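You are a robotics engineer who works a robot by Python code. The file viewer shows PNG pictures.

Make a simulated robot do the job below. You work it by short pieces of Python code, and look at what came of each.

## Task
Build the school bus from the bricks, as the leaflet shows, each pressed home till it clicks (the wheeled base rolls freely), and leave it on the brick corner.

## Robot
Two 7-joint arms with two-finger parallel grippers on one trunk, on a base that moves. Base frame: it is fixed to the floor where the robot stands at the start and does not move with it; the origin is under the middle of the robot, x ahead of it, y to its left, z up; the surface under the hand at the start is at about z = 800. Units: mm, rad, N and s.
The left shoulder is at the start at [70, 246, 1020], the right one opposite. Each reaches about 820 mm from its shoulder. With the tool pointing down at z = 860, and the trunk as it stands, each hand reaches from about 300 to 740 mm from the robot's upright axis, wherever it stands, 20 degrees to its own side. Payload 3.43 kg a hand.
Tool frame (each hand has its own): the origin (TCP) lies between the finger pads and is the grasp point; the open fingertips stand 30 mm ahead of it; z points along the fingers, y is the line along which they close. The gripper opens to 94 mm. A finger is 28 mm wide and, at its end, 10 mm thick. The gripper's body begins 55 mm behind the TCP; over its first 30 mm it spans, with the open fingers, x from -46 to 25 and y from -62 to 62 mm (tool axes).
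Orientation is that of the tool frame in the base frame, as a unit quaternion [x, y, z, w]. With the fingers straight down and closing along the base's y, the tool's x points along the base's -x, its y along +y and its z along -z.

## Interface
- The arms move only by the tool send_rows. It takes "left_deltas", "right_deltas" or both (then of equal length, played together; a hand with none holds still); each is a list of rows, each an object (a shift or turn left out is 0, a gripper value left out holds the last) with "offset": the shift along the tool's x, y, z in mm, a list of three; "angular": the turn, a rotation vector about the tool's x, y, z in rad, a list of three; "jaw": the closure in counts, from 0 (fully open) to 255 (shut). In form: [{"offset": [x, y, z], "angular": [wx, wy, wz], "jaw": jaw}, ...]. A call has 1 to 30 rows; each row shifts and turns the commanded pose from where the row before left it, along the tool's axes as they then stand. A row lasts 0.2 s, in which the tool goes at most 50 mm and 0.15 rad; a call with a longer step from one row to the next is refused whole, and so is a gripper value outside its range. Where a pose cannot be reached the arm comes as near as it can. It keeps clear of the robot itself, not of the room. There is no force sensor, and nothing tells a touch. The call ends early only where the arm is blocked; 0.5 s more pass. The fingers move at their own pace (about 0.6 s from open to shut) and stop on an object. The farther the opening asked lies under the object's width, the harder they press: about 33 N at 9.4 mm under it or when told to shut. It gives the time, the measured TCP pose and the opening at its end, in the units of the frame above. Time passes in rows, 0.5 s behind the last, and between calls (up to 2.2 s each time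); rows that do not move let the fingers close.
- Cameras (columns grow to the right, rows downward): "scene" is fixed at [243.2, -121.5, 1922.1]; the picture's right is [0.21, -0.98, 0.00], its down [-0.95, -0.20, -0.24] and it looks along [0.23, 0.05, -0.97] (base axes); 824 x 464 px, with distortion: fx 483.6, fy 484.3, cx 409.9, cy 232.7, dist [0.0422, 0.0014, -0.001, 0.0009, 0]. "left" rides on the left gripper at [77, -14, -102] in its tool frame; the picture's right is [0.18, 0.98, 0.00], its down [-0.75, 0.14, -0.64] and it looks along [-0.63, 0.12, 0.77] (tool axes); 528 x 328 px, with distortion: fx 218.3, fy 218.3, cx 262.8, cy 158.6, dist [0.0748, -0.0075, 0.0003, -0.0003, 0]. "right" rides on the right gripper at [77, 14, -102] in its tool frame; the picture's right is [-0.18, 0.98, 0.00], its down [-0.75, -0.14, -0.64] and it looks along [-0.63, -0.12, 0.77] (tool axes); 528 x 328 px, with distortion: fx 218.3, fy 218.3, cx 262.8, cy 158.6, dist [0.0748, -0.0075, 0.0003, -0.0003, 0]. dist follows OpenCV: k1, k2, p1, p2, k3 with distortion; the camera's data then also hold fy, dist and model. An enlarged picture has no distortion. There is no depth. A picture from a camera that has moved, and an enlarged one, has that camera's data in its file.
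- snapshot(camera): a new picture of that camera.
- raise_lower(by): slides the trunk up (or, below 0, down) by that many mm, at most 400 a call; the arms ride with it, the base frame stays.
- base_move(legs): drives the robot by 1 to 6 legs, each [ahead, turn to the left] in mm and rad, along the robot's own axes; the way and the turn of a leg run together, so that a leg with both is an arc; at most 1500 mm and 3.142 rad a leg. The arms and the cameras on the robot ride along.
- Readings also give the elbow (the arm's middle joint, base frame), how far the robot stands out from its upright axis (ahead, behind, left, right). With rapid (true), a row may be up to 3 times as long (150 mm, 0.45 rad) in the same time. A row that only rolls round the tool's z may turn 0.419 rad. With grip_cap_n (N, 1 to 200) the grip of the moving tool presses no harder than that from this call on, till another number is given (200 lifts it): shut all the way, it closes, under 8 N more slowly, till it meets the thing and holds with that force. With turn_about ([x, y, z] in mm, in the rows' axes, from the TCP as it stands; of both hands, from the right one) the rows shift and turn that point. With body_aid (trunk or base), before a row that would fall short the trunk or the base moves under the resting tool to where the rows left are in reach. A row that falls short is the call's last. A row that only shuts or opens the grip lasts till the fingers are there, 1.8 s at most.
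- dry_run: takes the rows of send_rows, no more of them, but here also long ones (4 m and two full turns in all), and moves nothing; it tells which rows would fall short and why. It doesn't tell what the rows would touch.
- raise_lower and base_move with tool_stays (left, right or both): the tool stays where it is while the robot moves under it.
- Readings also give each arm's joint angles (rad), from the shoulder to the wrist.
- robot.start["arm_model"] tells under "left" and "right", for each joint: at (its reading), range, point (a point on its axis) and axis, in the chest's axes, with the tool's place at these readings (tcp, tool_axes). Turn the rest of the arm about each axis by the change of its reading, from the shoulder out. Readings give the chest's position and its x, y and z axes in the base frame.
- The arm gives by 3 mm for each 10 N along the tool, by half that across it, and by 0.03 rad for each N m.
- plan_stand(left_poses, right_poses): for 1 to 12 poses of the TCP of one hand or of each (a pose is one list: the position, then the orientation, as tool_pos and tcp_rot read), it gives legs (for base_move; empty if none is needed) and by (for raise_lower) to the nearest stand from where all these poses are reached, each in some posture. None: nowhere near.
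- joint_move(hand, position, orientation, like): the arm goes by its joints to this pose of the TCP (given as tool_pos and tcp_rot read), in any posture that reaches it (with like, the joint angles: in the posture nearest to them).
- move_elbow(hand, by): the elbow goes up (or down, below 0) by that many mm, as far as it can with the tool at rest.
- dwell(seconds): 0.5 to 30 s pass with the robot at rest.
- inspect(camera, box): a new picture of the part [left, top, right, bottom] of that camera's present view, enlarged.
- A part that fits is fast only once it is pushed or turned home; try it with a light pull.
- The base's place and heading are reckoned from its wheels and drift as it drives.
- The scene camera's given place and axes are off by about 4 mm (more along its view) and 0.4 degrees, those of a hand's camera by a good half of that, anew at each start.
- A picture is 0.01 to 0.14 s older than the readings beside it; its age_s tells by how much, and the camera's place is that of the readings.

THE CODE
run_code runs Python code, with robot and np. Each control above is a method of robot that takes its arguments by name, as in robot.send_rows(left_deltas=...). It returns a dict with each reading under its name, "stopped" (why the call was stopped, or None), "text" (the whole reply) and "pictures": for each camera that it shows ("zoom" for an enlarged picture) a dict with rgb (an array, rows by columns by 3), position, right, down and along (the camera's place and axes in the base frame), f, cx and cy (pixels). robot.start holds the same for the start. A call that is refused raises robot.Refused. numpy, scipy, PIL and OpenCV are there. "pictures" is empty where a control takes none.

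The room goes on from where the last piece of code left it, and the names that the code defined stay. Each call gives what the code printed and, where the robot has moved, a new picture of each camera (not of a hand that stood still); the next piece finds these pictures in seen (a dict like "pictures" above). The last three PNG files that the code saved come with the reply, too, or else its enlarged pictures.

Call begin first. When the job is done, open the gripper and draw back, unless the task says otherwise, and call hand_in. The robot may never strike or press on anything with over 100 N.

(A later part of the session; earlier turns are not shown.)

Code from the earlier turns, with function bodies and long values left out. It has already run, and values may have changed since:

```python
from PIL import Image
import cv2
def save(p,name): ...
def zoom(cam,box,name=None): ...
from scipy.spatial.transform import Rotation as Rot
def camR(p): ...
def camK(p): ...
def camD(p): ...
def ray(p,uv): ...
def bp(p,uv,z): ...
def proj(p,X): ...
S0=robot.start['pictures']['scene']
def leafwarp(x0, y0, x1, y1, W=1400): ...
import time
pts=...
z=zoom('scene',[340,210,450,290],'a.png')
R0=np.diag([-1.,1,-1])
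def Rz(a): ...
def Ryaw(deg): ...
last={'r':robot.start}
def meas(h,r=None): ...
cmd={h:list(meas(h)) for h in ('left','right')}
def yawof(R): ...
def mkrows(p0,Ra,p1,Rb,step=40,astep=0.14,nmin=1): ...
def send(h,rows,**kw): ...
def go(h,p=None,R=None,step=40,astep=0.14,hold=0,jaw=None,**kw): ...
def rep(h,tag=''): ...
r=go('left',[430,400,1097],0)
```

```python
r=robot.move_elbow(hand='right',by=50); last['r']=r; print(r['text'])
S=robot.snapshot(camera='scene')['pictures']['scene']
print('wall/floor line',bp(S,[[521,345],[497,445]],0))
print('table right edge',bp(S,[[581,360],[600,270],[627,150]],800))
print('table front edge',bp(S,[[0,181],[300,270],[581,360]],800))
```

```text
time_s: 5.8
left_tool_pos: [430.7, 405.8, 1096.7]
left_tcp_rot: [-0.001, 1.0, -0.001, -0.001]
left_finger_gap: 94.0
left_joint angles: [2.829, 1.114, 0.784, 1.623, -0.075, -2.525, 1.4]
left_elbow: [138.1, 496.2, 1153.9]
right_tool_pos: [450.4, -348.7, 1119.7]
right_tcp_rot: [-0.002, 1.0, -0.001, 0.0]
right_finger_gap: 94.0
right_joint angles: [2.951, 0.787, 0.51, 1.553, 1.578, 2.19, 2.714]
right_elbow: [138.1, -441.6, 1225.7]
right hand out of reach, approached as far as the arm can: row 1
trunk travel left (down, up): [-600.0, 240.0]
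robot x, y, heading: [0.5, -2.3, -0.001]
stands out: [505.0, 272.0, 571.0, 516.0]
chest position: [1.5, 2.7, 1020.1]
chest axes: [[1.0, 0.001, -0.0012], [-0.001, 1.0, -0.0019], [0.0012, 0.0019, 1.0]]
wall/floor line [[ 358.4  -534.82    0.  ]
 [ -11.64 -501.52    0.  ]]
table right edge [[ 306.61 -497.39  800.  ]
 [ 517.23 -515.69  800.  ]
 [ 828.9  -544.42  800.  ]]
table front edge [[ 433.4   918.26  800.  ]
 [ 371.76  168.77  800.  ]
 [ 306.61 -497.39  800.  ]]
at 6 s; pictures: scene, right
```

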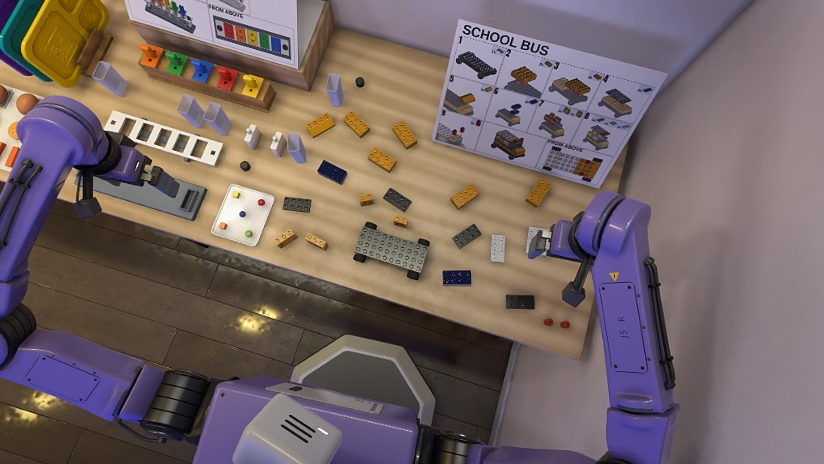

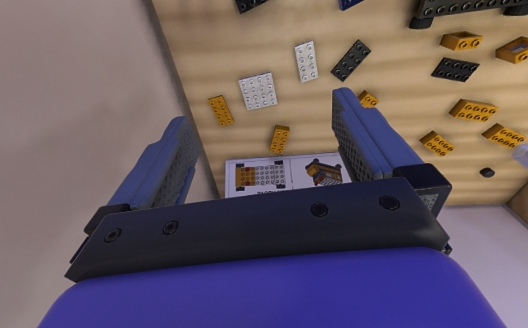

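```python
from scipy.optimize import least_squares
AM=robot.start['arm_model']
def fk(h,q,r=None):
    r=r or last['r']; m=AM[h]
    R=np.eye(3); t=np.zeros(3); pts=[]
    for i in range(7):
        a=np.array(m['axis'][i]); a=a/np.linalg.norm(a); c=np.array(m['point'][i])
        pts.append(R@c+t)
        Ri=Rot.from_rotvec(a*(q[i]-m['at'][i])).as_matrix()
        t=t+R@(c-Ri@c); R=R@Ri
    C=np.array(r['chest axes']).T; c0=np.array(r['chest position'])
    return C@(R@np.array(m['tcp'])+t)+c0, C@R@np.array(m['tool_axes']).T, np.array(pts)@C.T+c0
def ik(h,p,R,q0,w=0.3):
    lo,hi=np.array(AM[h]['range']).T
    def f(q):
        pp,RR,_=fk(h,q)
        return np.r_[pp-p,300*Rot.from_matrix(RR@R.T).as_rotvec(),w*(q-q0)]
    s=least_squares(f,np.clip(q0,lo+0.021,hi-0.021),bounds=(lo+0.02,hi-0.02))
    return s.x,np.linalg.norm(s.fun[:6])
qn=np.array(last['r']['right_joint angles']); print(fk('right',qn)[0],fk('right',qn)[2][3])
q1,e=ik('right',np.array([450,-200,1110.]),Ryaw(0),np.array(AM['right']['at'])); print(q1,e)
for s in np.linspace(0,1,6):
    p,R,pts=fk('right',qn+(q1-qn)*s); print(p,pts[3])
```

```text
[ 450.96 -347.94 1119.07] [ 138.09 -437.79 1226.78]
[2.95 0.38 0.48 1.6  2.12 1.89 2.98] 7.136853447055963
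[ 450.96 -347.94 1119.07] [ 138.09 -437.79 1226.78]
[ 453.24 -318.81 1122.47] [ 141.21 -419.7  1241.49]
[ 454.67 -289.26 1123.41] [ 144.05 -400.45 1254.7 ]
[ 455.27 -259.58 1121.94] [ 146.6  -380.17 1266.34]
[ 455.1  -230.01 1118.11] [ 148.85 -358.99 1276.31]
[ 454.24 -200.8  1112.  ] [ 150.77 -337.05 1284.57]
at 6 s; pictures: none, as the robot has not moved
```

```python
def jmove(h,p,R,like):
    if np.isscalar(R): R=Ryaw(R)
    r=robot.joint_move(hand=h,position=list(map(float,p)),orientation=Rot.from_matrix(R).as_quat().tolist(),like=list(map(float,like)))
    last['r']=r; cmd[h]=[np.array(p,float),R]
    if r['stopped']:
        print('STOPPED',r['text']); cmd[h]=list(meas(h)); raise RuntimeError(r['stopped'])
    return r
q1,e=ik('right',np.array([450,-200,1100.]),Ryaw(30),np.array([2.85,0.45,0.5,1.6,2.0,1.95,2.4]),w=1); print(q1,e)
for s in np.linspace(0,1,6):
    p,R,pts=fk('right',qn+(q1-qn)*s); print(p,pts[3])
r=jmove('right',[450,-200,1100.],30,q1); print(r['text'])
```

```text
[2.92 0.46 0.55 1.66 2.04 1.87 2.56] 0.0017452811698778596
[ 450.96 -347.94 1119.07] [ 138.09 -437.79 1226.78]
[ 453.37 -318.75 1119.93] [ 141.51 -423.31 1238.47]
[ 454.54 -289.08 1118.4 ] [ 144.86 -408.05 1249.17]
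[ 454.38 -259.2  1114.52] [ 148.11 -392.08 1258.84]
[ 452.87 -229.42 1108.35] [ 151.25 -375.48 1267.44]
[ 450. -200. 1100.] [ 154.24 -358.32 1274.93]
time_s: 7.0
left_tool_pos: [428.7, 402.7, 1098.6]
left_tcp_rot: [0.0, 1.0, 0.0, -0.001]
left_finger_gap: 94.0
left_joint angles: [2.831, 1.112, 0.782, 1.623, -0.073, -2.525, 1.4]
left_elbow: [135.2, 494.6, 1155.1]
right_tool_pos: [450.9, -200.7, 1099.9]
right_tcp_rot: [-0.258, 0.966, -0.001, -0.003]
right_finger_gap: 94.0
right_joint angles: [2.901, 0.466, 0.579, 1.646, 2.021, 1.883, 2.567]
right_elbow: [157.8, -362.0, 1274.5]
trunk travel left (down, up): [-600.0, 240.0]
robot x, y, heading: [0.3, -2.3, -0.002]
stands out: [499.0, 272.0, 569.0, 440.0]
chest position: [0.1, -0.5, 1020.5]
chest axes: [[1.0, -0.0001, -0.0002], [0.0001, 1.0, 0.0004], [0.0002, -0.0004, 1.0]]
at 7 s; pictures: scene, right, left
```

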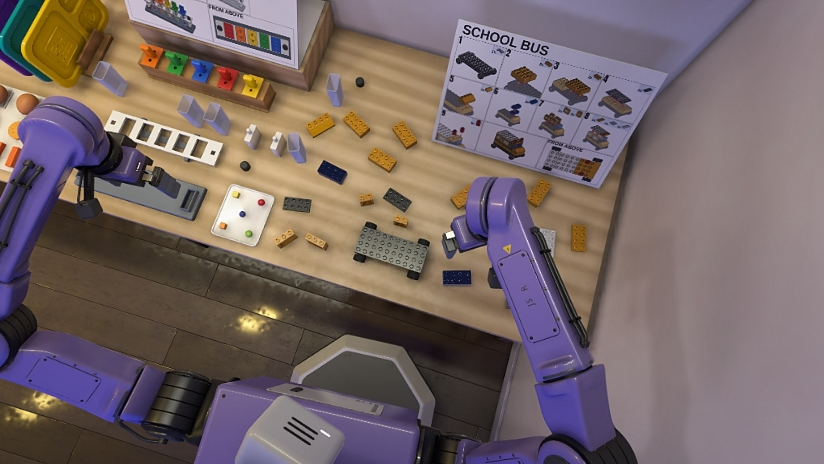

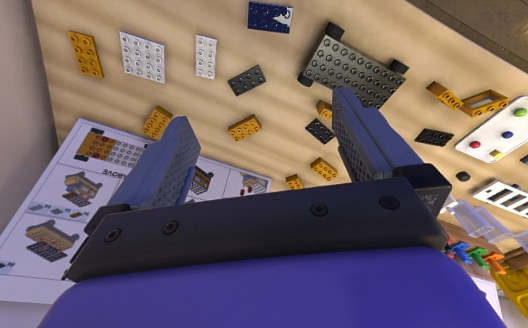

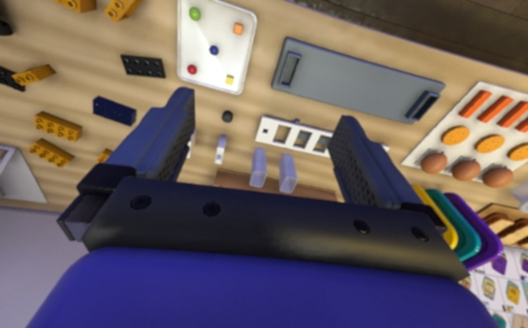

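```python
cmd['left']=[np.array([428.7,402.7,1098.6]),Ryaw(0)]
print(robot.dry_run(left_deltas=mkrows(*cmd['left'],np.array([270,400,1000.]),Ryaw(0)))['text'])
r=go('left',[270,400,1000],0,step=25); rep('left'); print(r['text'])
for z in (200,300,400): print(bp(S,[[349,334],[403,347],[292,367],[436,403]],z))
```

```text
left hand would fall short: row 3, 4, 5 (row 3: joint 1, 6 at its end (1 is at the shoulder); short by 36.0 mm and 0.0 rad; another posture of the arm reaches the last pose; with body_aid the robot looks for a place from which the rows are in reach)
 left t=8.4 pos [ 364.4  403.5 1056.6] yaw 0.00 err [94.4  3.5 56.6] rot(mrad) [0. 0. 0.] gap 94.0
time_s: 8.4
left_tool_pos: [364.4, 403.5, 1056.6]
left_tcp_rot: [0.0, 1.0, 0.0, 0.0]
left_finger_gap: 94.0
left_joint angles: [2.978, 1.419, 0.766, 1.941, 0.101, -2.841, 1.819]
left_elbow: [102.1, 532.4, 1081.0]
left hand out of reach, approached as far as the arm can: row 4 (row 4: joint 1, 6 at its end (1 is at the shoulder); short by 17.0 mm and 0.0 rad)
right_tool_pos: [451.0, -200.6, 1099.9]
right_tcp_rot: [-0.257, 0.966, 0.0, -0.002]
right_finger_gap: 94.0
right_joint angles: [2.901, 0.468, 0.581, 1.646, 2.021, 1.883, 2.569]
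right_elbow: [158.3, -365.3, 1271.9]
left joints allow a turn about the tool's z of: [4.712, -1.047]
trunk travel left (down, up): [-600.0, 240.0]
robot x, y, heading: [0.3, -2.3, -0.002]
stands out: [499.0, 272.0, 598.0, 440.0]
chest position: [0.2, -0.2, 1020.5]
chest axes: [[1.0, 0.0, -0.0003], [0.0, 1.0, 0.0002], [0.0003, -0.0002, 1.0]]
[[ 258.43   98.55  200.  ]
 [ 254.42  -94.63  200.  ]
 [ 111.73  262.74  200.  ]
 [  99.53 -241.43  200.  ]]
[[ 257.55   85.77  300.  ]
 [ 253.77  -96.19  300.  ]
 [ 119.37  240.43  300.  ]
 [ 107.88 -234.47  300.  ]]
[[ 256.67   73.    400.  ]
 [ 253.12  -97.75  400.  ]
 [ 127.    218.11  400.  ]
 [ 116.22 -227.5   400.  ]]
at 8 s; pictures: scene, left
```

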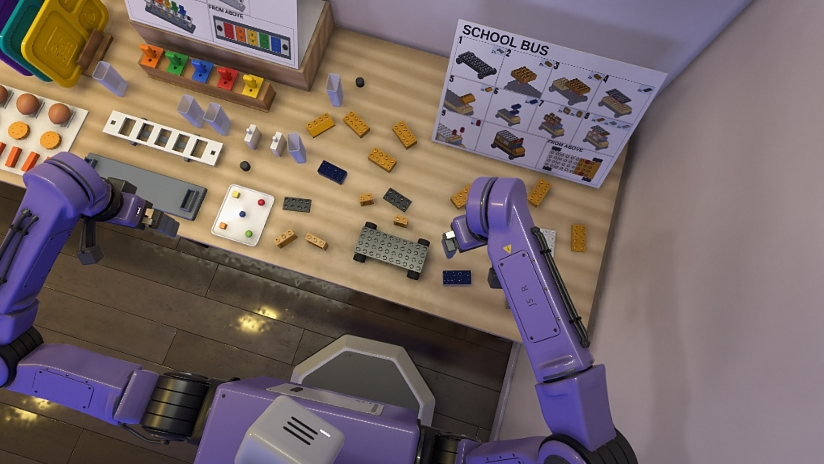

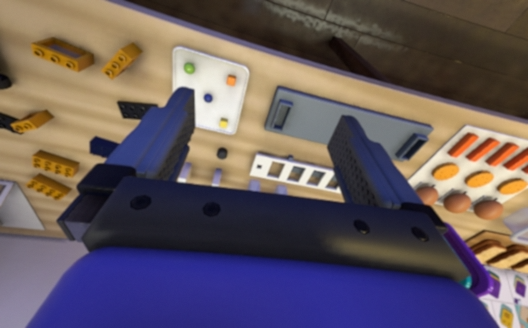

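```python
cmd['left']=list(meas('left'))
L=robot.snapshot(camera='left')['pictures']['left']
print(bp(L,[[335,40],[250,30],[170,5],[450,95]],0))
z=zoom('left',[150,0,450,130]); Image.fromarray(np.clip(255*(z['rgb']/255.)**0.5,0,255).astype(np.uint8)).resize((1056,656)).save('a.png')
for h in AM:
    A=np.array(AM[h]['axis']); print(h,[round(float(np.degrees(np.arccos(A[i]@A[i+1]))),1) for i in range(6)])
rng=np.random.default_rng(0)
def sols(h,p,R,n=12):
    lo,hi=np.array(AM[h]['range']).T; out=[]
    for i in range(n):
        q,e=ik(h,np.array(p,float),R,rng.uniform(lo,hi),w=0.01)
        if e<0.5: out.append(q)
    return out
t=time.time()
for p in ([400,-200,840],[600,-200,840]):
    for q in sols('right',p,Ryaw(90),25):
        print(p,q,fk('right',q)[2][3])
print(time.time()-t)
```

```text
[[ 467.91  764.83    0.  ]
 [ 499.37  368.46    0.  ]
 [ 478.85   23.62    0.  ]
 [ 618.41 1467.1     0.  ]]
left [90.0, 90.0, 90.0, 90.0, 60.0, 60.0]
right [90.0, 90.0, 90.0, 90.0, 60.0, 60.0]
[400, -200, 840] [ 2.47  0.82  0.64  2.22 -0.83 -1.31 -0.17] [ 219.76 -446.74 1169.44]
[400, -200, 840] [1.06 1.01 2.14 2.22 0.58 2.31 1.84] [ 230.56 -478.24  948.36]
[400, -200, 840] [ 2.86 -0.38  0.02  2.22 -2.77  0.81  1.02] [ 173.44 -138.14 1270.15]
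[400, -200, 840] [ 1.54  1.09  1.63  2.22 -0.92 -1.96  0.2 ] [ 230.14 -489.47 1017.35]
[400, -200, 840] [ 2.8   0.14  0.2   2.22 -0.14 -0.74 -0.97] [ 193.04 -279.86 1282.21]
[400, -200, 840] [ 2.65  0.58  0.42  2.22 -0.68 -1.04 -0.4 ] [ 210.93 -395.71 1226.89]
[400, -200, 840] [-0.64  2.35 -2.54  2.22 -0.81 -1.27 -0.2 ] [ 218.58 -440.21 1178.97]
[400, -200, 840] [ 2.86 -0.38  0.02  2.22  0.79 -0.81 -1.69] [ 173.43 -138.14 1270.15]
[400, -200, 840] [2.27 0.96 0.86 2.22 1.38 1.5  2.22] [ 224.34 -470.04 1124.96]
[400, -200, 840] [2.41 0.87 0.71 2.22 1.51 1.37 2.23] [ 221.52 -455.96 1154.19]
[400, -200, 840] [1.17 1.04 2.02 2.22 0.69 2.21 1.91] [ 230.72 -483.    966.41]
[400, -200, 840] [2.78 0.25 0.24 2.22 2.43 0.79 1.93] [ 197.47 -309.72 1274.45]
[400, -200, 840] [2.47 0.82 0.64 2.22 1.58 1.3  2.24] [ 219.71 -446.36 1170.  ]
[400, -200, 840] [ 2.86 -0.29  0.05  2.22  0.64 -0.77 -1.6 ] [ 176.55 -161.88 1277.89]
[400, -200, 840] [ 0.74  0.83  2.49  2.22 -0.61 -2.84  0.77] [ 228.17 -447.83  882.16]
[400, -200, 840] [-1.13  2.09 -2.    2.22 -0.91 -1.69  0.05] [ 227.51 -483.7  1080.72]
[400, -200, 840] [2.69 0.5  0.37 2.22 2.03 0.96 2.14] [ 207.62 -375.22 1242.35]
[400, -200, 840] [ 2.83 -0.02  0.14  2.22  0.15 -0.71 -1.22] [ 186.64 -235.36 1287.  ]
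[400, -200, 840] [ 0.74  0.83  2.49  2.22 -0.02  2.84  1.35] [ 228.17 -447.8   882.13]
[400, -200, 840] [ 1.6   1.09  1.57  2.22 -0.92 -1.93  0.18] [ 229.94 -489.59 1025.14]
[400, -200, 840] [ 0.74  0.83  2.49  2.22 -0.61 -2.84  0.77] [ 228.17 -447.83  882.16]
[400, -200, 840] [ 0.97  0.97  2.24  2.22 -0.83 -2.41  0.45] [ 230.24 -472.75  932.07]
[400, -200, 840] [ 2.34  0.92  0.78  2.22 -0.87 -1.44 -0.09] [ 222.99 -463.56 1139.59]
[600, -200, 840] [ 2.27  0.09  0.25  1.31  0.03 -1.18 -0.99] [ 309.43 -266.28 1184.95]
[600, -200, 840] [ 1.1   0.44  2.37  1.31 -1.13 -2.58  0.05] [ 321.59 -350.6   917.58]
[600, -200, 840] [ 1.58  0.62  1.58  1.31 -0.94 -1.94 -0.25] [ 323.16 -390.13 1023.55]
[600, -200, 840] [ 1.53  0.62  1.66  1.31 -0.96 -1.99 -0.23] [ 323.31 -389.73 1013.44]
[600, -200, 840] [2.17 0.33 0.58 1.31 2.03 1.32 1.68] [ 315.12 -325.3  1156.36]
[600, -200, 840] [1.87 0.57 1.14 1.31 1.39 1.65 1.73] [ 321.14 -379.28 1084.  ]
[600, -200, 840] [2.26 0.13 0.3  1.31 2.45 1.2  1.53] [ 310.34 -276.01 1182.14]
[600, -200, 840] [ 2.12  0.39  0.68  1.31 -0.46 -1.38 -0.65] [ 316.53 -339.13 1144.54]
[600, -200, 840] [ 2.26 -0.36 -0.3   1.31  0.88 -1.24 -1.43] [ 299.65 -152.23 1172.66]
[600, -200, 840] [1.52 0.62 1.68 1.31 0.84 2.   1.6 ] [ 323.36 -389.44 1010.11]
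[600, -200, 840] [2.12 0.39 0.68 1.31 1.9  1.38 1.71] [ 316.56 -339.28 1144.38]
[600, -200, 840] [ 2.29 -0.01  0.12  1.31  2.72  1.16  1.4 ] [ 307.05 -239.96 1189.42]
[600, -200, 840] [2.18 0.31 0.55 1.31 2.08 1.3  1.67] [ 314.66 -320.72 1159.73]
65.55840110778809
at 8 s; pictures: a.png
```

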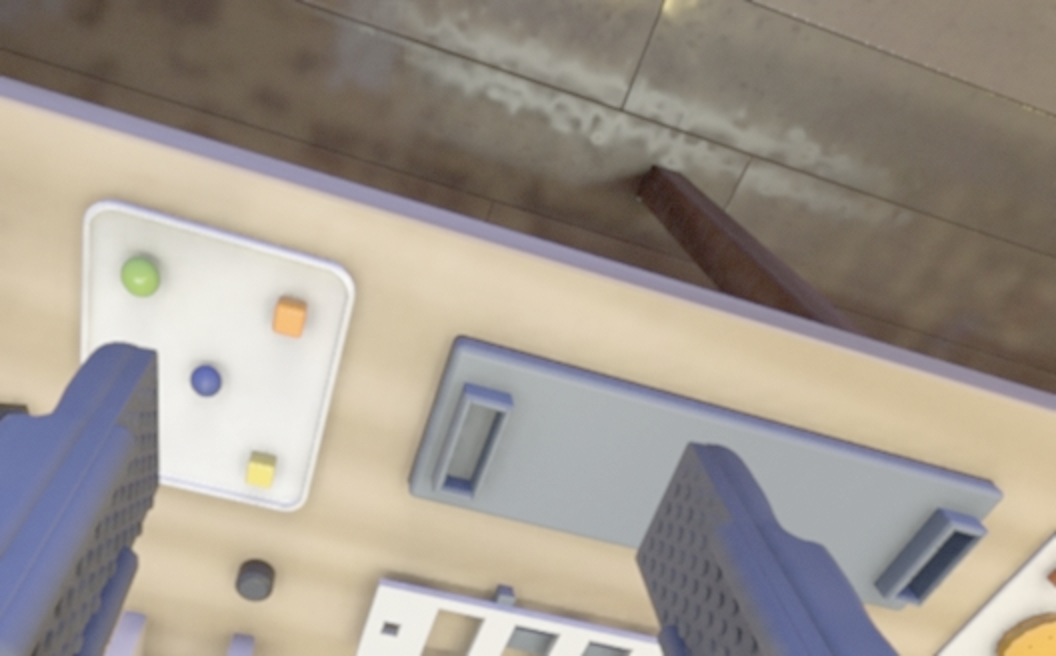

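```python
def rod(a,th):
    K=np.array([[0,-a[2],a[1]],[a[2],0,-a[0]],[-a[1],a[0],0]]); return np.eye(3)+np.sin(th)*K+(1-np.cos(th))*K@K
AMn={h:dict(a=np.array(AM[h]['axis'])/np.linalg.norm(AM[h]['axis'],axis=1,keepdims=True),c=np.array(AM[h]['point']),at=np.array(AM[h]['at']),rng=np.array(AM[h]['range']),tcp=np.array(AM[h]['tcp']),T=np.array(AM[h]['tool_axes']).T) for h in AM}
def fk(h,q,r=None,jac=False):
    r=r or last['r']; m=AMn[h]
    R=np.array(r['chest axes']).T.copy(); t=np.array(r['chest position'],float); pts=[];ax=[]
    for i in range(7):
        a=m['a'][i]; c=m['c'][i]; pts.append(R@c+t); ax.append(R@a)
        Ri=rod(a,q[i]-m['at'][i]); t=t+R@(c-Ri@c); R=R@Ri
    p=R@m['tcp']+t; pts=np.array(pts); ax=np.array(ax)
    if jac: return p,R@m['T'],pts,np.r_[np.cross(ax,p-pts).T,300*ax.T]
    return p,R@m['T'],pts
def ik(h,p,R,q0,w=0.3,r=None):
    lo,hi=AMn[h]['rng'].T; q=np.clip(np.array(q0,float),lo+.03,hi-.03)
    for it in range(80):
        pp,RR,_,J=fk(h,q,r,True)
        e=np.r_[p-pp,300*cv2.Rodrigues(R@RR.T)[0].ravel()]
        if np.linalg.norm(e)<0.02: break
        W=np.ones(7)
        for k in range(3):
            Jw=J*W; dq=W*(Jw.T@np.linalg.solve(Jw@Jw.T+25*np.eye(6),e))
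            bad=((q+dq*1e-3<lo+.03)|(q+dq*1e-3>hi-.03))&(W>0)
            if not bad.any(): break
            W[bad]=0
        dq*=min(1,0.3/np.abs(dq).max()); q=np.clip(q+dq,lo+.03,hi-.03)
    return q,np.linalg.norm(e)
q1,e=ik('left',np.array([440,270,1110.]),Ryaw(0),AM['left']['at']); print(q1,e,fk('left',q1)[2][3])
r=jmove('left',[440,270,1110.],0,q1); print(r['left_elbow'],r['stands out'])
r=robot.base_move(legs=[[0,0.93],[200,0],[0,-0.93]]); last['r']=r; print(r['text'])
for h in cmd: cmd[h]=list(meas(h))
```

```text
[ 2.88  0.74  0.68  1.67 -0.02 -2.11  1.28] 3.084913765452377e-05 [ 150.96  427.33 1233.55]
[166.6, 442.6, 1212.4] [498.0, 272.0, 522.0, 439.0]
time_s: 16.6
left_tool_pos: [566.2, 405.9, 1109.1]
left_tcp_rot: [0.018, 1.0, -0.001, -0.001]
left_finger_gap: 94.0
left_joint angles: [2.772, 0.819, 0.841, 1.663, -0.038, -2.224, 1.417]
left_elbow: [296.1, 588.5, 1214.5]
right_tool_pos: [559.8, -63.9, 1100.3]
right_tcp_rot: [-0.242, 0.97, -0.001, 0.0]
right_finger_gap: 94.0
right_joint angles: [2.904, 0.469, 0.583, 1.646, 2.019, 1.883, 2.567]
right_elbow: [259.2, -215.2, 1271.3]
trunk travel left (down, up): [-599.0, 241.0]
robot x, y, heading: [113.4, 152.9, -0.034]
stands out: [498.0, 272.0, 523.0, 440.0]
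chest position: [115.9, 151.8, 1019.6]
chest axes: [[0.9994, -0.0335, -0.0002], [0.0335, 0.9994, -0.0004], [0.0002, 0.0004, 1.0]]
at 17 s; pictures: scene, right, left
```

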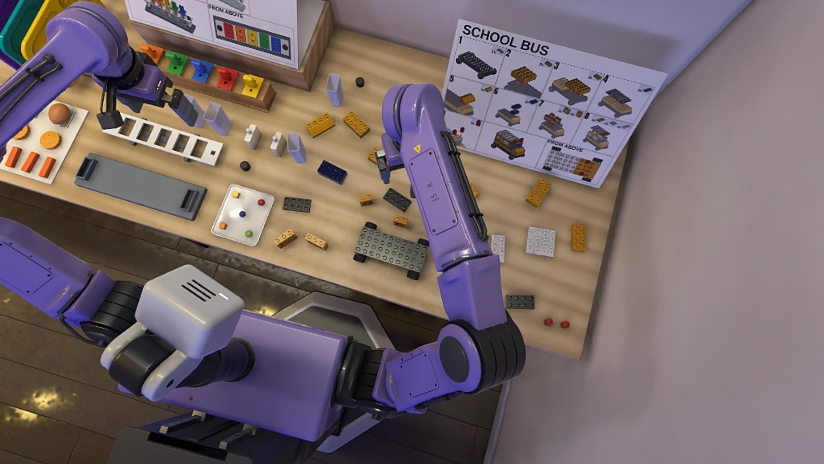

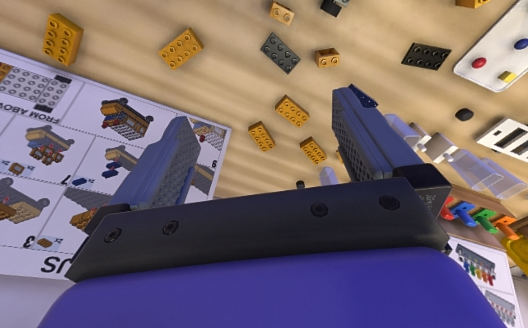

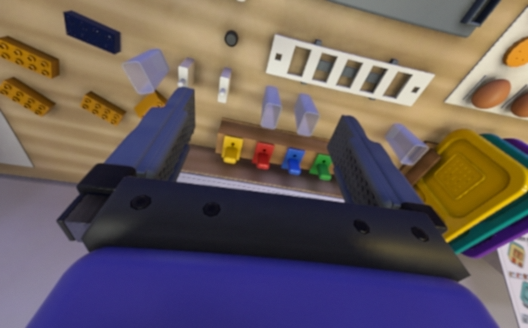

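```python
def dry(h,p,R):
    if np.isscalar(R): R=Ryaw(R)
    rows=mkrows(cmd[h][0],cmd[h][1],np.array(p,float),R,45,0.15)
    if len(rows)>30: rows=mkrows(cmd[h][0],cmd[h][1],np.array(p,float),R,90,0.3)
    return robot.dry_run(**{h+'_deltas':rows})['text']
def send(h,rows,**kw):
    for i in range(0,len(rows),30):
        ch=rows[i:i+30]
        r=robot.send_rows(**{h+'_deltas':ch},**kw)
        last['r']=r
        for w in ch:
            p,R=cmd[h]
            cmd[h]=[p+R@np.array(w.get('offset',[0,0,0]),float),R@Rot.from_rotvec(w.get('angular',[0,0,0])).as_matrix()]
        if r['stopped'] or 'out of reach' in r['text']:
            print('STOPPED',[l for l in r['text'].split('\n') if 'stopped' in l or 'reach' in l or l.startswith(h)]); cmd[h]=list(meas(h)); raise RuntimeError('short')
    return r
print(dry('right',[460,-60,940],85))
q=np.array(last['r']['right_joint angles'])
for p,y in (([460,-60,940],85),([460,-33,860],85),([460,-33,960],85),([460,-33,960],0),([460,-33,860],0)):
    q1,e=ik('right',np.array(p,float),Ryaw(y),q); print(p,y,q1,e,fk('right',q1)[2][3])
```

```text
every row is in reach
[460, -60, 940] 85 [2.91 0.83 0.57 2.32 1.84 1.49 2.13] 0.013690859155584127 [ 242.75 -301.15 1216.27]
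[460, -33, 860] 85 [2.69 0.69 0.56 2.38 1.8  1.16 2.4 ] 0.00013406981380259845 [ 295.86 -271.75 1219.83]
[460, -33, 960] 85 [2.89 0.75 0.66 2.28 1.92 1.5  2.16] 0.0005098087355685047 [ 250.13 -282.03 1232.02]
[460, -33, 960] 0 [2.94 0.05 0.24 2.03 2.74 1.25 2.97] 75.76723966869137 [ 264.2  -107.07 1297.42]
code15:25: RuntimeWarning: divide by zero encountered in scalar divide
  dq*=min(1,0.3/np.abs(dq).max()); q=np.clip(q+dq,lo+.03,hi-.03)
[460, -33, 860] 0 [2.94 0.07 0.16 2.27 2.83 0.9  2.97] 52.930510326588646 [ 264.31 -115.35 1296.95]
at 17 s; pictures: scene
```

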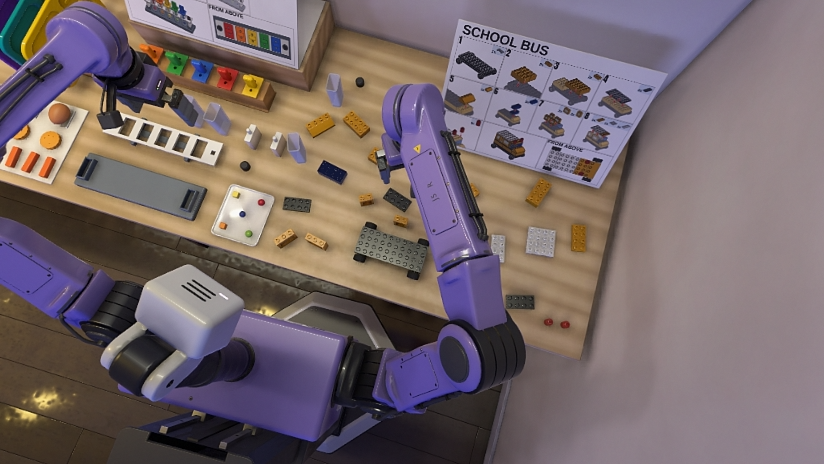

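```python
H='right'
go(H,[480,-70,940],85,step=30,hold=3); rep(H); print(last['r']['right_joint angles'],last['r']['right_elbow'],last['r']['chest position'])
P=robot.snapshot(camera=H)['pictures'][H]
print({k:v for k,v in P.items() if k!='rgb'})
z=zoom(H,[180,30,350,136],'a.png'); print({k:v for k,v in z.items() if k!='rgb'},z['rgb'].shape)
```

```text
right t=18.9 pos [481.5 -68.6 941.6] yaw 85.22 err [1.5 1.4 1.6] rot(mrad) [ 1.35 -1.47  3.8 ] gap 94.0
[2.662, 0.976, 0.794, 2.257, 1.602, 1.689, 2.115] [271.1, -329.6, 1168.3] [115.8, 151.5, 1019.2]
{'position': array([ 459.4, -144.2, 1042.4]), 'right': array([-0.96,  0.27, -0.  ]), 'down': array([0.2 , 0.74, 0.64]), 'along': array([ 0.17,  0.62, -0.77]), 'f': 218.3, 'cx': 262.8, 'cy': 158.6, 'fy': 218.3, 'dist': array([ 0.07, -0.01,  0.  , -0.  ,  0.  ]), 'model': 'radial', 'age_s': 0.037}
{'position': array([ 459.4, -144.2, 1042.4]), 'right': array([-0.96,  0.27, -0.  ]), 'down': array([0.2 , 0.74, 0.64]), 'along': array([ 0.17,  0.62, -0.77]), 'f': 685.8, 'cx': 257.2, 'cy': 396.5, 'age_s': 0.037} (328, 528, 3)
at 19 s; pictures: scene, right, a.png
```

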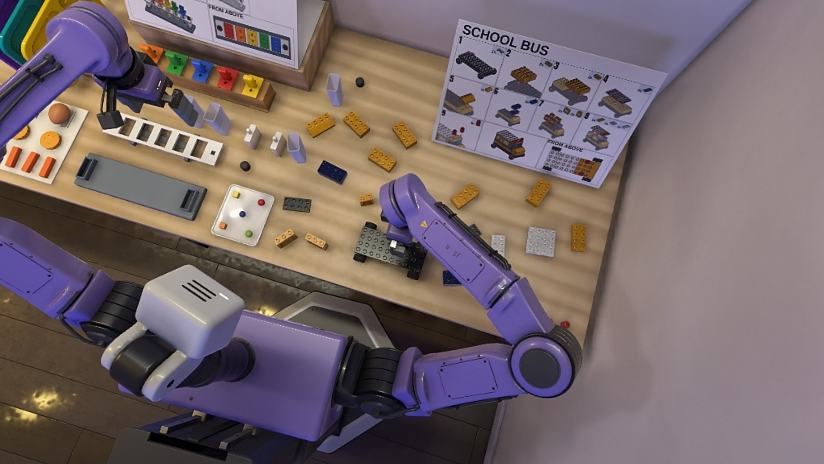

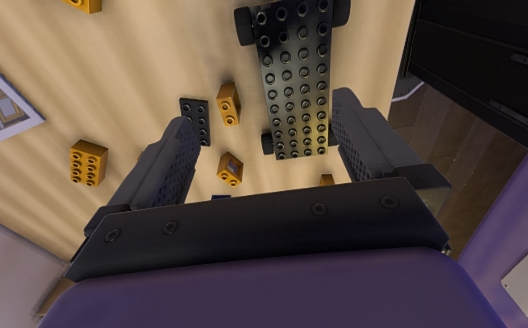

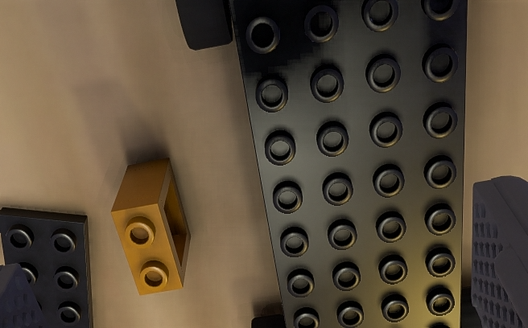

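```python
def mosaic(cam,box,mag=4):
    # box in native px; returns a pinhole picture
    Wd,Hd=(824,464) if cam=='scene' else (528,328)
    tw,th=Wd/mag,Hd/mag
    x0,y0,x1,y1=box; x0=max(x0,0);y0=max(y0,0);x1=min(x1,Wd);y1=min(y1,Hd)
    nx=max(1,int(np.ceil((x1-x0-tw*0.12)/(tw*0.88)))); ny=max(1,int(np.ceil((y1-y0-th*0.12)/(th*0.88))))
    xs=np.linspace(x0,x1-tw,nx) if nx>1 else [np.clip((x0+x1-tw)/2,0,Wd-tw)]
    ys=np.linspace(y0,y1-th,ny) if ny>1 else [np.clip((y0+y1-th)/2,0,Hd-th)]
    T=[zoom(cam,[x,y,x+tw,y+th]) for y in ys for x in xs]
    f=(483.6 if cam=='scene' else 218.3)*mag
    ext=np.array([[(-.5-t['cx'])/t['f'],(-.5-t['cy'])/t['f'],(t['rgb'].shape[1]-.5-t['cx'])/t['f'],(t['rgb'].shape[0]-.5-t['cy'])/t['f']] for t in T])
    a0,b0=ext[:,0].min(),ext[:,1].min(); a1,b1=ext[:,2].max(),ext[:,3].max()
    Wm,Hm=int((a1-a0)*f),int((b1-b0)*f); cx,cy=-a0*f,-b0*f
    acc=np.zeros((Hm,Wm,3),np.float32); ws=np.zeros((Hm,Wm),np.float32)
    for t in T:
        s=f/t['f']; A=np.array([[s,0,cx-s*t['cx']],[0,s,cy-s*t['cy']]])
        m=np.zeros(t['rgb'].shape[:2],np.uint8); m[1:-1,1:-1]=1
        w=cv2.warpAffine(cv2.distanceTransform(m,cv2.DIST_L2,3),A,(Wm,Hm))
        acc+=cv2.warpAffine(t['rgb'].astype(np.float32),A,(Wm,Hm),flags=cv2.INTER_CUBIC,borderMode=cv2.BORDER_REPLICATE)*w[...,None]; ws+=w
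    out={k:T[0][k] for k in ('position','right','down','along')}
    out.update(rgb=np.clip(acc/np.maximum(ws,1e-6)[...,None],0,255).astype(np.uint8),f=f,cx=cx,cy=cy,valid=ws>1,tcp=meas(cam) if cam!='scene' else None)
    return out
def bright(im,g=0.65): return np.clip(255*(im/255.)**g,0,255).astype(np.uint8)
t=time.time(); M=mosaic(H,[170,0,360,190],5); print(time.time()-t,M['rgb'].shape)
Image.fromarray(bright(M['rgb'])).save('a.png')
```

```text
7.243896961212158 (927, 941, 3)
at 19 s; pictures: a.png
```

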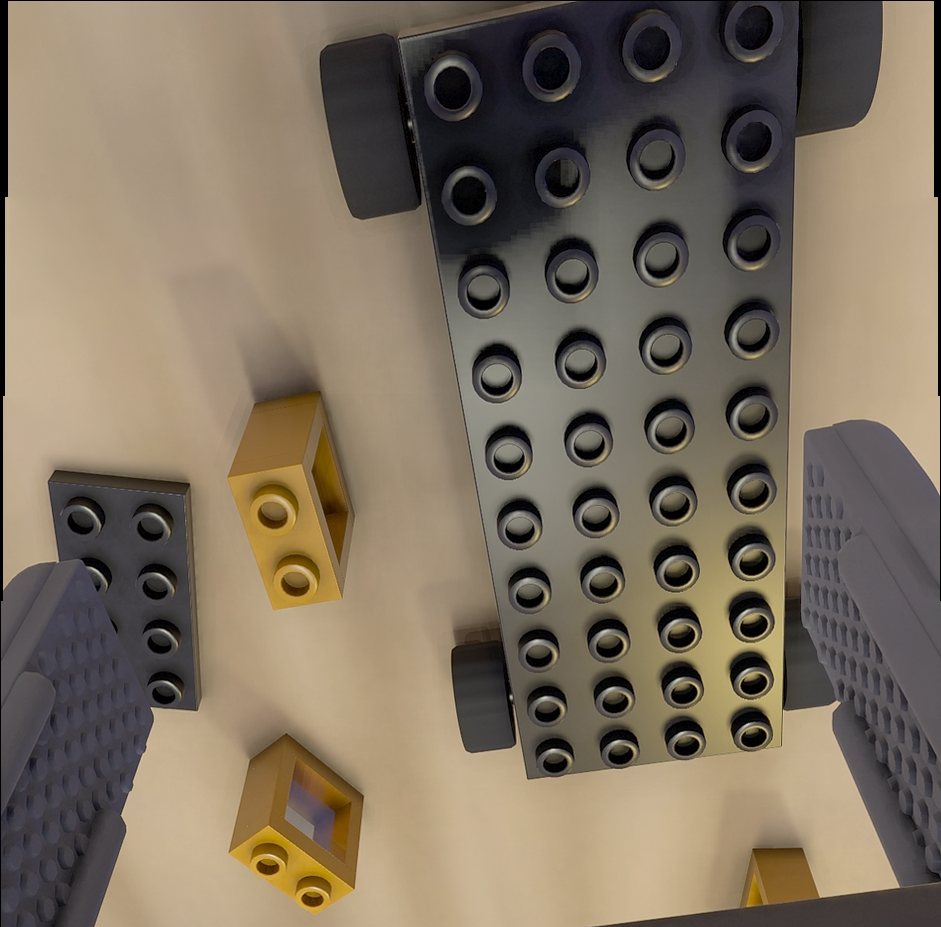

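```python
from scipy.ndimage import map_coordinates
G=dict(p=16.0,ro=4.7,ri=3.1,hs=4.5,cl=0.1)
def T4(p=(0,0,0),R=None):
    T=np.eye(4); T[:3,3]=p
    if R is not None: T[:3,:3]=Rz(np.radians(R)) if np.isscalar(R) else R
    return T
inv=np.linalg.inv
def ap(T,P): return np.asarray(P,float)@T[:3,:3].T+T[:3,3]
# part: origin at centre of the top face; nx,ny studs; h body height
def part(nx,ny,h,kind='box'): return dict(nx=nx,ny=ny,h=h,kind=kind)
def studs(pt):
    p=G['p']; xs=(np.arange(pt['nx'])-(pt['nx']-1)/2)*p; ys=(np.arange(pt['ny'])-(pt['ny']-1)/2)*p
    if pt['kind']=='slope': ys=ys[:1]
    return np.array([[x,y] for x in xs for y in ys])
def dims(pt): return pt['nx']*G['p']/2-G['cl'],pt['ny']*G['p']/2-G['cl'],pt['h']
def samples(pt,C,ds=1.5,usestuds=True):
    a,b,h=dims(pt); P=[];D=[];K=[]
    def line(p0,p1,k):
        p0=np.array(p0,float);p1=np.array(p1,float);L=np.linalg.norm(p1-p0)
        if L<3: return
        s=np.linspace(1,L-1,max(2,int(L/ds)))/L
        P.append(p0+s[:,None]*(p1-p0));D.append(np.tile((p1-p0)/L,(len(s),1)));K.append(np.full(len(s),k))
    def arc(c,r,z,a0,a1,n,k):
        t=np.linspace(a0,a1,n)
        P.append(np.c_[c[0]+r*np.cos(t),c[1]+r*np.sin(t),np.full(n,z)]);D.append(np.c_[-np.sin(t),np.cos(t),np.zeros(n)]);K.append(np.full(n,k))
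    if pt['kind']=='round':
        t0=np.arctan2(C[1],C[0]); arc((0,0),a,0,0,2*np.pi,32,0); arc((0,0),a,-h,t0-1.4,t0+1.4,14,1)
        for s in (-1,1):
            t=t0+s*np.arccos(min(1,a/max(a,np.hypot(C[0],C[1])))); line([a*np.cos(t),a*np.sin(t),0],[a*np.cos(t),a*np.sin(t),-h],2)
    else:
        cs=[(-a,-b),(a,-b),(a,b),(-a,b)]
        zt=[0,0,0,0] if pt['kind']!='slope' else [0,0,-h+pt.get('lip',3.5),-h+pt.get('lip',3.5)]
        for i in range(4):
            j=(i+1)%4
            if zt[i]==zt[j]: line([*cs[i],zt[i]],[*cs[j],zt[j]],0)
            else:
                line([*cs[i],zt[i]],[cs[i][0],0,0],0); line([cs[i][0],0,0],[*cs[j],zt[j]],0)
            line([*cs[i],-h],[*cs[j],-h],1); line([*cs[i],zt[i]],[*cs[i],-h],2)
        if pt['kind']=='slope': line([-a,0,0],[a,0,0],0)
    if usestuds:
        for c in studs(pt):
            t0=np.arctan2(C[1]-c[1],C[0]-c[0])
            arc(c,G['ro'],G['hs'],t0+1.7,t0+2*np.pi-1.7,9,3)
            arc(c,G['ro'],0,t0-1.4,t0+1.4,9,4)
            arc(c,G['ri'],G['hs'],t0-1.2,t0+1.2,5,5)
    return np.vstack(P),np.vstack(D),np.concatenate(K)
def hitbox(P,C,lo,hi):
    d=C-P; d=np.where(np.abs(d)<1e-9,1e-9,d)
    t0=(lo-P)/d;t1=(hi-P)/d
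    tn=np.minimum(t0,t1).max(1);tf=np.maximum(t0,t1).min(1)
    return (tn<tf)&(tf>0)&(tn<1)
def hitcyl(P,C,cs,r,z0,z1):
    d=C-P; dz=np.where(np.abs(d[:,2])<1e-9,1e-9,d[:,2])
    ta=(z0-P[:,2])/dz;tb=(z1-P[:,2])/dz; t0=np.clip(np.minimum(ta,tb),0,1);t1=np.clip(np.maximum(ta,tb),0,1)
    o=P[:,None,:2]-cs[None]; dd=d[:,None,:2]
    t=np.clip(-(o*dd).sum(2)/((dd*dd).sum(2)+1e-9),t0[:,None],t1[:,None])
    return ((np.linalg.norm(o+dd*t[...,None],axis=2)<r).any(1))&(t1>t0)
def occl(Pw,Cw,pt,T,m=-0.15):
    Ti=inv(T);P=ap(Ti,Pw);C=ap(Ti,Cw);a,b,h=dims(pt)
    if pt['kind']=='round': o=hitcyl(P,C,np.zeros((1,2)),a+m,-h-m,m)
    elif pt['kind']=='slope':
        o=hitbox(P,C,np.array([-a-m,-b-m,-h-m]),np.array([a+m,m,m])); lip=pt.get('lip',3.5)
        for s in np.linspace(0.1,1,8): o|=hitbox(P,C,np.array([-a-m,-1,-h-m]),np.array([a+m,b*s+m,-(h-lip)*s+m]))
    else: o=hitbox(P,C,np.array([-a-m,-b-m,-h-m]),np.array([a+m,b+m,m]))
    return o|hitcyl(P,C,studs(pt),G['ro']+m,0,G['hs']+m if m>0 else G['hs']-0.15)
def occl_hand(Pw,Cw,Tt,gap):
    Ti=inv(Tt);P=ap(Ti,Pw);C=ap(Ti,Cw);g=gap/2-1
    o=hitbox(P,C,np.array([-46,-66,-90]),np.array([29,66,-52]))
    for s in (-1,1):
        for (xw,y1,z0,z1) in ((15,g+13,0,31.5),(16,g+20,-25,12),(20,g+28,-55,-20)):
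            ys=sorted([s*g,s*y1]); o|=hitbox(P,C,np.array([-xw,ys[0],z0]),np.array([xw,ys[1],z1]))
    return o
def prep(M,sig=1.0):
    if 'grad' not in M:
        im=np.sqrt(M['rgb'].astype(np.float32)+8)*12
        im=cv2.GaussianBlur(im,(0,0),sig)
        M['grad']=(cv2.Sobel(im,cv2.CV_32F,1,0,ksize=3)/8,cv2.Sobel(im,cv2.CV_32F,0,1,ksize=3)/8)
        v=M.get('valid',np.ones(im.shape[:2],bool)).astype(np.uint8); v[[0,-1]]=0; v[:,[0,-1]]=0
        M['vd']=cv2.distanceTransform(v,cv2.DIST_L2,3)
def pin(M,P):
    Xc=(P-np.array(M['position']))@camR(M).T
    return Xc[:,:2]/Xc[:,2:]*M['f']+[M['cx'],M['cy']],Xc[:,2]
def vis_samples(M,parts,T,others=(),kinds=None):
    C=np.array(M['position'],float);Ps=[];Ds=[];Ks=[]
    for pt,Tp in parts:
        Tw=T@Tp; P,D,K=samples(pt,ap(inv(Tw),C))
        if 'use' in pt: s=np.isin(K,pt['use']);P,D,K=P[s],D[s],K[s]
        Ps.append(ap(Tp,P));Ds.append(D@Tp[:3,:3].T);Ks.append(K)
    P,D,K=np.vstack(Ps),np.vstack(Ds),np.concatenate(Ks);Pw=ap(T,P)
    uv,zc=pin(M,Pw);h,w=M['rgb'].shape[:2]
    ok=(zc>20)&(uv[:,0]>2)&(uv[:,0]<w-3)&(uv[:,1]>2)&(uv[:,1]<h-3)
    if kinds is not None: ok&=np.isin(K,kinds)
    P,D,K,Pw,uv=P[ok],D[ok],K[ok],Pw[ok],uv[ok]
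    ok=M['vd'][uv[:,1].astype(int),uv[:,0].astype(int)]>5
    for pt,Tp in parts:
        o=occl(Pw,C,pt,T@Tp)
        if len(parts)>1 and pt['kind']=='box':  # buried points
            a,b,hh=dims(pt);Q=ap(inv(Tp),P); o|=(np.abs(Q[:,0])<a-1)&(np.abs(Q[:,1])<b-1)&(Q[:,2]<-.2)&(Q[:,2]>-hh-.2)
        ok&=~o
    for pt,Tw in others: ok&=~occl(Pw,C,pt,Tw,1.0)
    if M.get('tcp') is not None: ok&=~occl_hand(Pw,C,T4(*M['tcp']),M.get('gap',94))
    return P[ok],D[ok],K[ok]
def search(M,Pw,Dw,rmm):
    uv,zc=pin(M,Pw);uv2,_=pin(M,Pw+0.2*Dw);t=uv2-uv;tl=np.linalg.norm(t,axis=1,keepdims=True);t/=tl+1e-9;n=np.c_[-t[:,1],t[:,0]]
    sc=M['f']/zc; rp=max(2.0,rmm*np.median(sc)); s=np.arange(-np.ceil(rp)-1,np.ceil(rp)+1.01,0.5)
    gx,gy=M['grad'];g=0
    for o in (-1.5,0,1.5):
        X=(uv[:,None]+n[:,None]*s[None,:,None]+o*t[:,None]).astype(np.float32)
        g=g+cv2.remap(gx,X[...,0],X[...,1],cv2.INTER_LINEAR)*n[:,0,None,None]+cv2.remap(gy,X[...,0],X[...,1],cv2.INTER_LINEAR)*n[:,1,None,None]
    g=np.linalg.norm(g/3,axis=2)
    pk=np.zeros_like(g);pk[:,1:-1]=np.where((g[:,1:-1]>=g[:,:-2])&(g[:,1:-1]>g[:,2:]),g[:,1:-1],0)
    i=np.clip((np.sqrt(pk)*np.exp(-0.5*(s/rp)**2)).argmax(1),1,len(s)-2);r=np.arange(len(g))
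    g0,g1,g2=g[r,i-1],g[r,i],g[r,i+1];den=g0-2*g1+g2
    off=s[i]+0.5*np.clip(np.where(den<-1e-6,0.5*(g0-g2)/np.minimum(den,-1e-6),0),-1,1)
    w=np.clip((pk[r,i]-0.8)/4,0,1)*(tl[:,0]/0.2>0.25*sc)
    return uv+n*off[:,None],n,w,sc
def fit(Ms,parts,T,others=(),dof=(0,1,5),radii=(3,2,1.2,0.8,0.5,0.5),kinds=None,prior=None,axes=None):
    if isinstance(Ms,dict): Ms=[Ms]
    if isinstance(parts,dict): parts=[(parts,np.eye(4))]
    T=T.copy(); dof=list(dof); A=np.eye(3) if axes is None else axes
    for M in Ms: prep(M)
    for rmm in radii:
        obs=[]
        for M in Ms:
            P,D,K=vis_samples(M,parts,T,others,kinds)
            if len(P): obs.append((M,P,K)+search(M,ap(T,P),D@T[:3,:3].T,rmm))
        def mk(x):
            d=np.zeros(6);d[dof]=x; Tn=T.copy();Tn[:3,3]+=A@d[:3];Tn[:3,:3]=cv2.Rodrigues(A@d[3:]/40)[0]@T[:3,:3];return Tn
        def res(x): 
            Tn=mk(x); return np.concatenate([((pin(M,ap(Tn,P))[0]-q)*n).sum(1)/sc for M,P,K,q,n,w,sc in obs])
        w0=np.concatenate([o[5] for o in obs]); x=np.zeros(len(dof)); r0=res(x)
        J=np.array([(res(x+1e-2*e)-r0)/1e-2 for e in np.eye(len(dof))]).T
        for it in range(12):
            r=r0+J@x; w=w0/(1+(r/(0.3*rmm))**2)**(1 if it<4 else 2)
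            Hs=J.T@(J*w[:,None])+0.02*np.eye(len(dof)); x=x-np.linalg.solve(Hs,J.T@(w*r))
        T=mk(x)
    r=res(x)
    info=dict(n=len(r),inl=float(((np.abs(r)<0.25)&(w0>0.2)).mean()),rms=float(np.sqrt((w*r*r).sum()/w.sum())),obs=obs,r=r,w=w,H=Hs,dof=dof)
    return T,info
def overlay(M,items,name=None,crop=True,scale=1.0,g=0.7,pad=40):
    prep(M); im=bright(M['rgb'],g); allp=[]
    if scale!=1: im=cv2.resize(im,None,fx=scale,fy=scale,interpolation=cv2.INTER_CUBIC)
    im=np.ascontiguousarray(im); cols=[(0,255,0),(255,0,255),(0,255,255),(255,0,0)]
    for k,it in enumerate(items):
        parts,T=it[:2]
        if isinstance(parts,dict): parts=[(parts,np.eye(4))]
        P,D,K=vis_samples(M,parts,T,it[2] if len(it)>2 else ()); uv=(pin(M,ap(T,P))[0]+.5)*scale-.5; allp.append(uv)
        for u in uv: cv2.circle(im,(int(u[0]*16),int(u[1]*16)),12,cols[k%4],-1,cv2.LINE_AA,4)
    if crop:
        uv=np.vstack(allp); a=np.maximum(uv.min(0)-pad,0).astype(int); b=(uv.max(0)+pad).astype(int); im=im[a[1]:b[1],a[0]:b[0]]
    if name: Image.fromarray(im).save(name)
    return im
def pose_s(T):
    rv=Rot.from_matrix(T[:3,:3]).as_euler('ZYX'); return '%s yaw %.2f tilt(mrad) %.1f %.1f'%(T[:3,3],np.degrees(rv[0]),1000*rv[2],1000*rv[1])
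BASE=part(10,4,9.6); BASE['use']=[0,3,4,5]
obj=np.array([[-80,-32,0],[80,-32,0],[80,32,0],[-72,-24,4.5],[-72,24,4.5],[72,24,4.5],[72,-24,4.5]],float)
img=np.array([[400,38],[528,778],[781,746],[454,90],[752,33],[750,737],[555,761]],float)
ok,rv,tv=cv2.solvePnP(obj,img,camK(M),None,flags=cv2.SOLVEPNP_SQPNP)
def camT(M): return T4(np.array(M['position'],float),camR(M).T)
Tb=camT(M)@T4(tv.ravel(),cv2.Rodrigues(rv)[0]); print(pose_s(Tb))
Tb,info=fit(M,BASE,Tb,dof=range(6),radii=(1.5,1,.8,.5,.5)); print(pose_s(Tb),info['n'],info['inl'],info['rms'])
K=info['obs'][0][2]
for k in np.unique(K): print(k,np.median(info['r'][K==k]),np.std(info['r'][K==k]))
overlay(M,[(BASE,Tb)],'a.png',scale=1.5);
```

```text
[452.16 -41.57 829.04] yaw 84.20 tilt(mrad) 5.9 -10.6
[452.22 -42.44 831.16] yaw 84.34 tilt(mrad) -0.5 -2.9 1168 0.8450342465753424 0.0767001901591484
0 0.002278591046101895 0.14800540108412596
3 0.05992820159449626 0.14259363648421813
4 0.07456940063527265 0.24126306446744258
5 0.09567056447901169 0.19302239202875723
at 19 s; pictures: a.png
```

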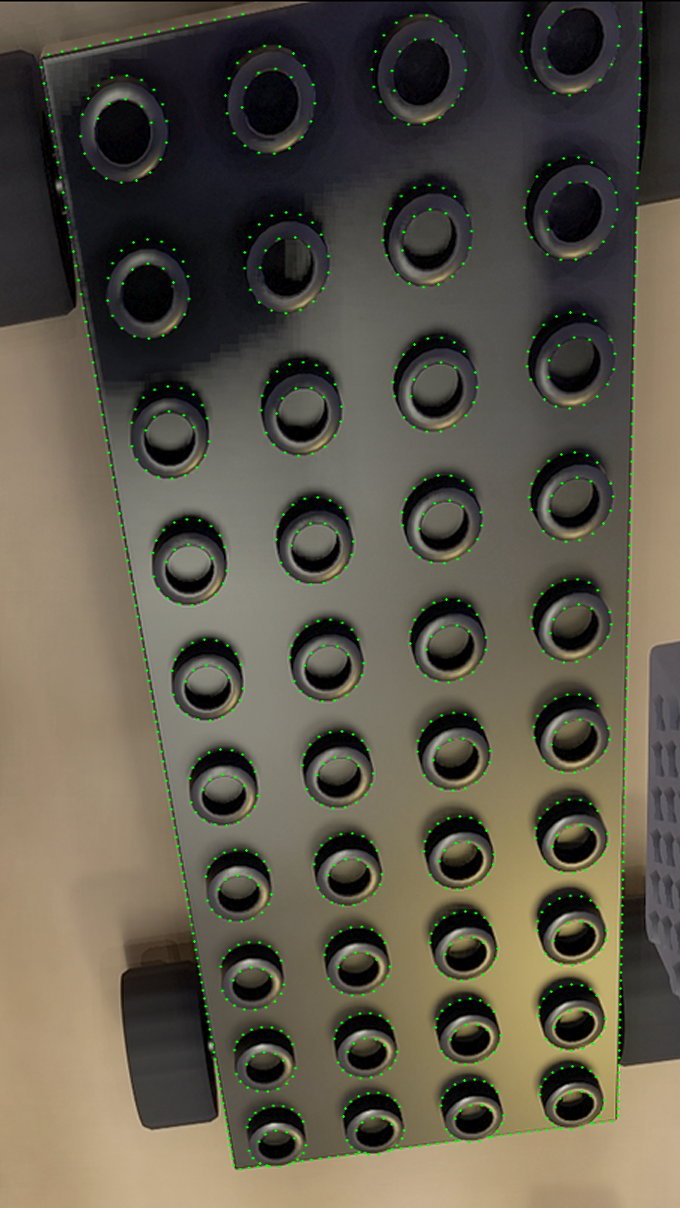

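```python
def look(h,Pw,mag=4,margin=8):
    S=robot.snapshot(camera=h); last['r']={**last['r'],**{k:v for k,v in S.items() if k!='pictures'}}
    S=S['pictures'][h]
    uv=proj(S,Pw); a=uv.min(0)-margin; b=uv.max(0)+margin
    if h!='scene': b[1]=min(b[1],215)
    M=mosaic(h,[a[0],a[1],b[0],b[1]],mag)
    if h!='scene': M['gap']=last['r'][h+'_finger_gap']; M['cmd']=T4(*cmd[h]); M['q']=last['r'][h+'_joint angles']
    return M
def corners(pt,T,e=0):
    a,b,h=dims(pt); return ap(T,[[x*(a+e),y*(b+e),z] for x in(-1,1) for y in(-1,1) for z in (-h,5)])
cal=[(M,Tb.copy())]; M['cmd']=T4(*cmd[H])
def calview(p,yaw):
    d=dry(H,p,yaw)
    if 'every row' not in d: print(p,yaw,d); return
    go(H,p,yaw,step=30,hold=4)
    M=look(H,corners(BASE,Tb),3.5)
    T,info=fit(M,BASE,Tb,dof=(0,1,5),radii=(5,4,3,2)); T,info=fit(M,BASE,T,dof=range(6),radii=(2,1.5,1,.8,.5,.5))
    rep(H); print('   ',pose_s(T),info['n'],'%.2f %.3f'%(info['inl'],info['rms']),last['r']['right_joint angles'])
    cal.append((M,T))
for p,y in (([452,-42,905],85),([452,-50,970],85),([470,-60,930],130),([460,-42,940],175),([445,-42,900],175),([460,-25,930],220),([455,-20,940],265),([455,-30,900],265)):
    calview(p,y)
```

```text
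right t=20.2 pos [451.4 -39.7 904.6] yaw 85.06 err [-0.6  2.3 -0.4] rot(mrad) [ 4.18 -1.6   0.98] gap 94.0
    [452.15 -44.68 831.88] yaw 84.43 tilt(mrad) 1.0 3.3 1031 0.48 0.087 [2.588, 0.951, 0.826, 2.386, 1.593, 1.56, 2.32]
 right t=21.7 pos [451.5 -52.8 968.5] yaw 85.06 err [-0.5 -2.8 -1.5] rot(mrad) [ 4.18 -1.6   0.98] gap 94.0
    [453.26 -43.12 832.69] yaw 84.39 tilt(mrad) 1.6 8.2 1075 0.43 0.096 [2.677, 1.002, 0.923, 2.304, 1.627, 1.799, 2.149]
 right t=23.8 pos [470.5 -61.2 929. ] yaw 130.20 err [ 0.5 -1.2 -1. ] rot(mrad) [0.85 1.81 3.52] gap 94.0
    [452.1  -41.45 827.69] yaw 84.34 tilt(mrad) -3.7 -30.2 1214 0.42 0.102 [2.587, 1.007, 0.862, 2.302, 1.557, 1.702, 1.388]
 right t=25.9 pos [458.4 -41.8 940. ] yaw 174.84 err [-1.6  0.2  0. ] rot(mrad) [-0.09 -2.   -2.76] gap 94.0
    [454.22 -40.01 831.67] yaw 84.40 tilt(mrad) 87.0 -1.9 1160 0.37 0.084 [2.588, 0.965, 0.923, 2.318, 1.604, 1.7, 0.667]
 right t=27.2 pos [442.7 -40.3 899.7] yaw 175.19 err [-2.3  1.7 -0.3] rot(mrad) [ 0.   -0.    3.23] gap 94.0
    [454.35 -40.08 830.7 ] yaw 84.36 tilt(mrad) 72.1 -1.3 1103 0.40 0.080 [2.529, 0.991, 0.88, 2.419, 1.538, 1.599, 0.775]
 right t=29.3 pos [460.8 -24.3 930. ] yaw -140.12 err [0.8 0.7 0. ] rot(mrad) [-1.88 -0.68 -2.13] gap 94.0
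    [452.55 -39.31 830.44] yaw 84.48 tilt(mrad) 99.3 -2.1 1129 0.40 0.083 [2.532, 0.906, 0.956, 2.313, 1.62, 1.644, -0.051]
 right t=31.4 pos [454.5 -21.6 940.4] yaw -95.11 err [-0.5 -1.6  0.4] rot(mrad) [-4.42 -4.05 -1.85] gap 94.0
    [450.3  -40.3  831.08] yaw 84.54 tilt(mrad) -13.1 18.4 1193 0.35 0.091 [2.541, 0.906, 0.993, 2.318, 1.632, 1.672, -0.829]
 right t=32.7 pos [453.7 -29.7 900.4] yaw -95.27 err [-1.3  0.3  0.4] rot(mrad) [-0.12 -2.83 -4.67] gap 94.0
    [451.6  -38.42 831.44] yaw 84.34 tilt(mrad) 2.2 1.3 994 0.48 0.086 [2.487, 0.942, 0.922, 2.377, 1.55, 1.587, -0.775]
at 33 s; pictures: scene, right, 102_zoom.png, 103_zoom.png, 104_zoom.png
```

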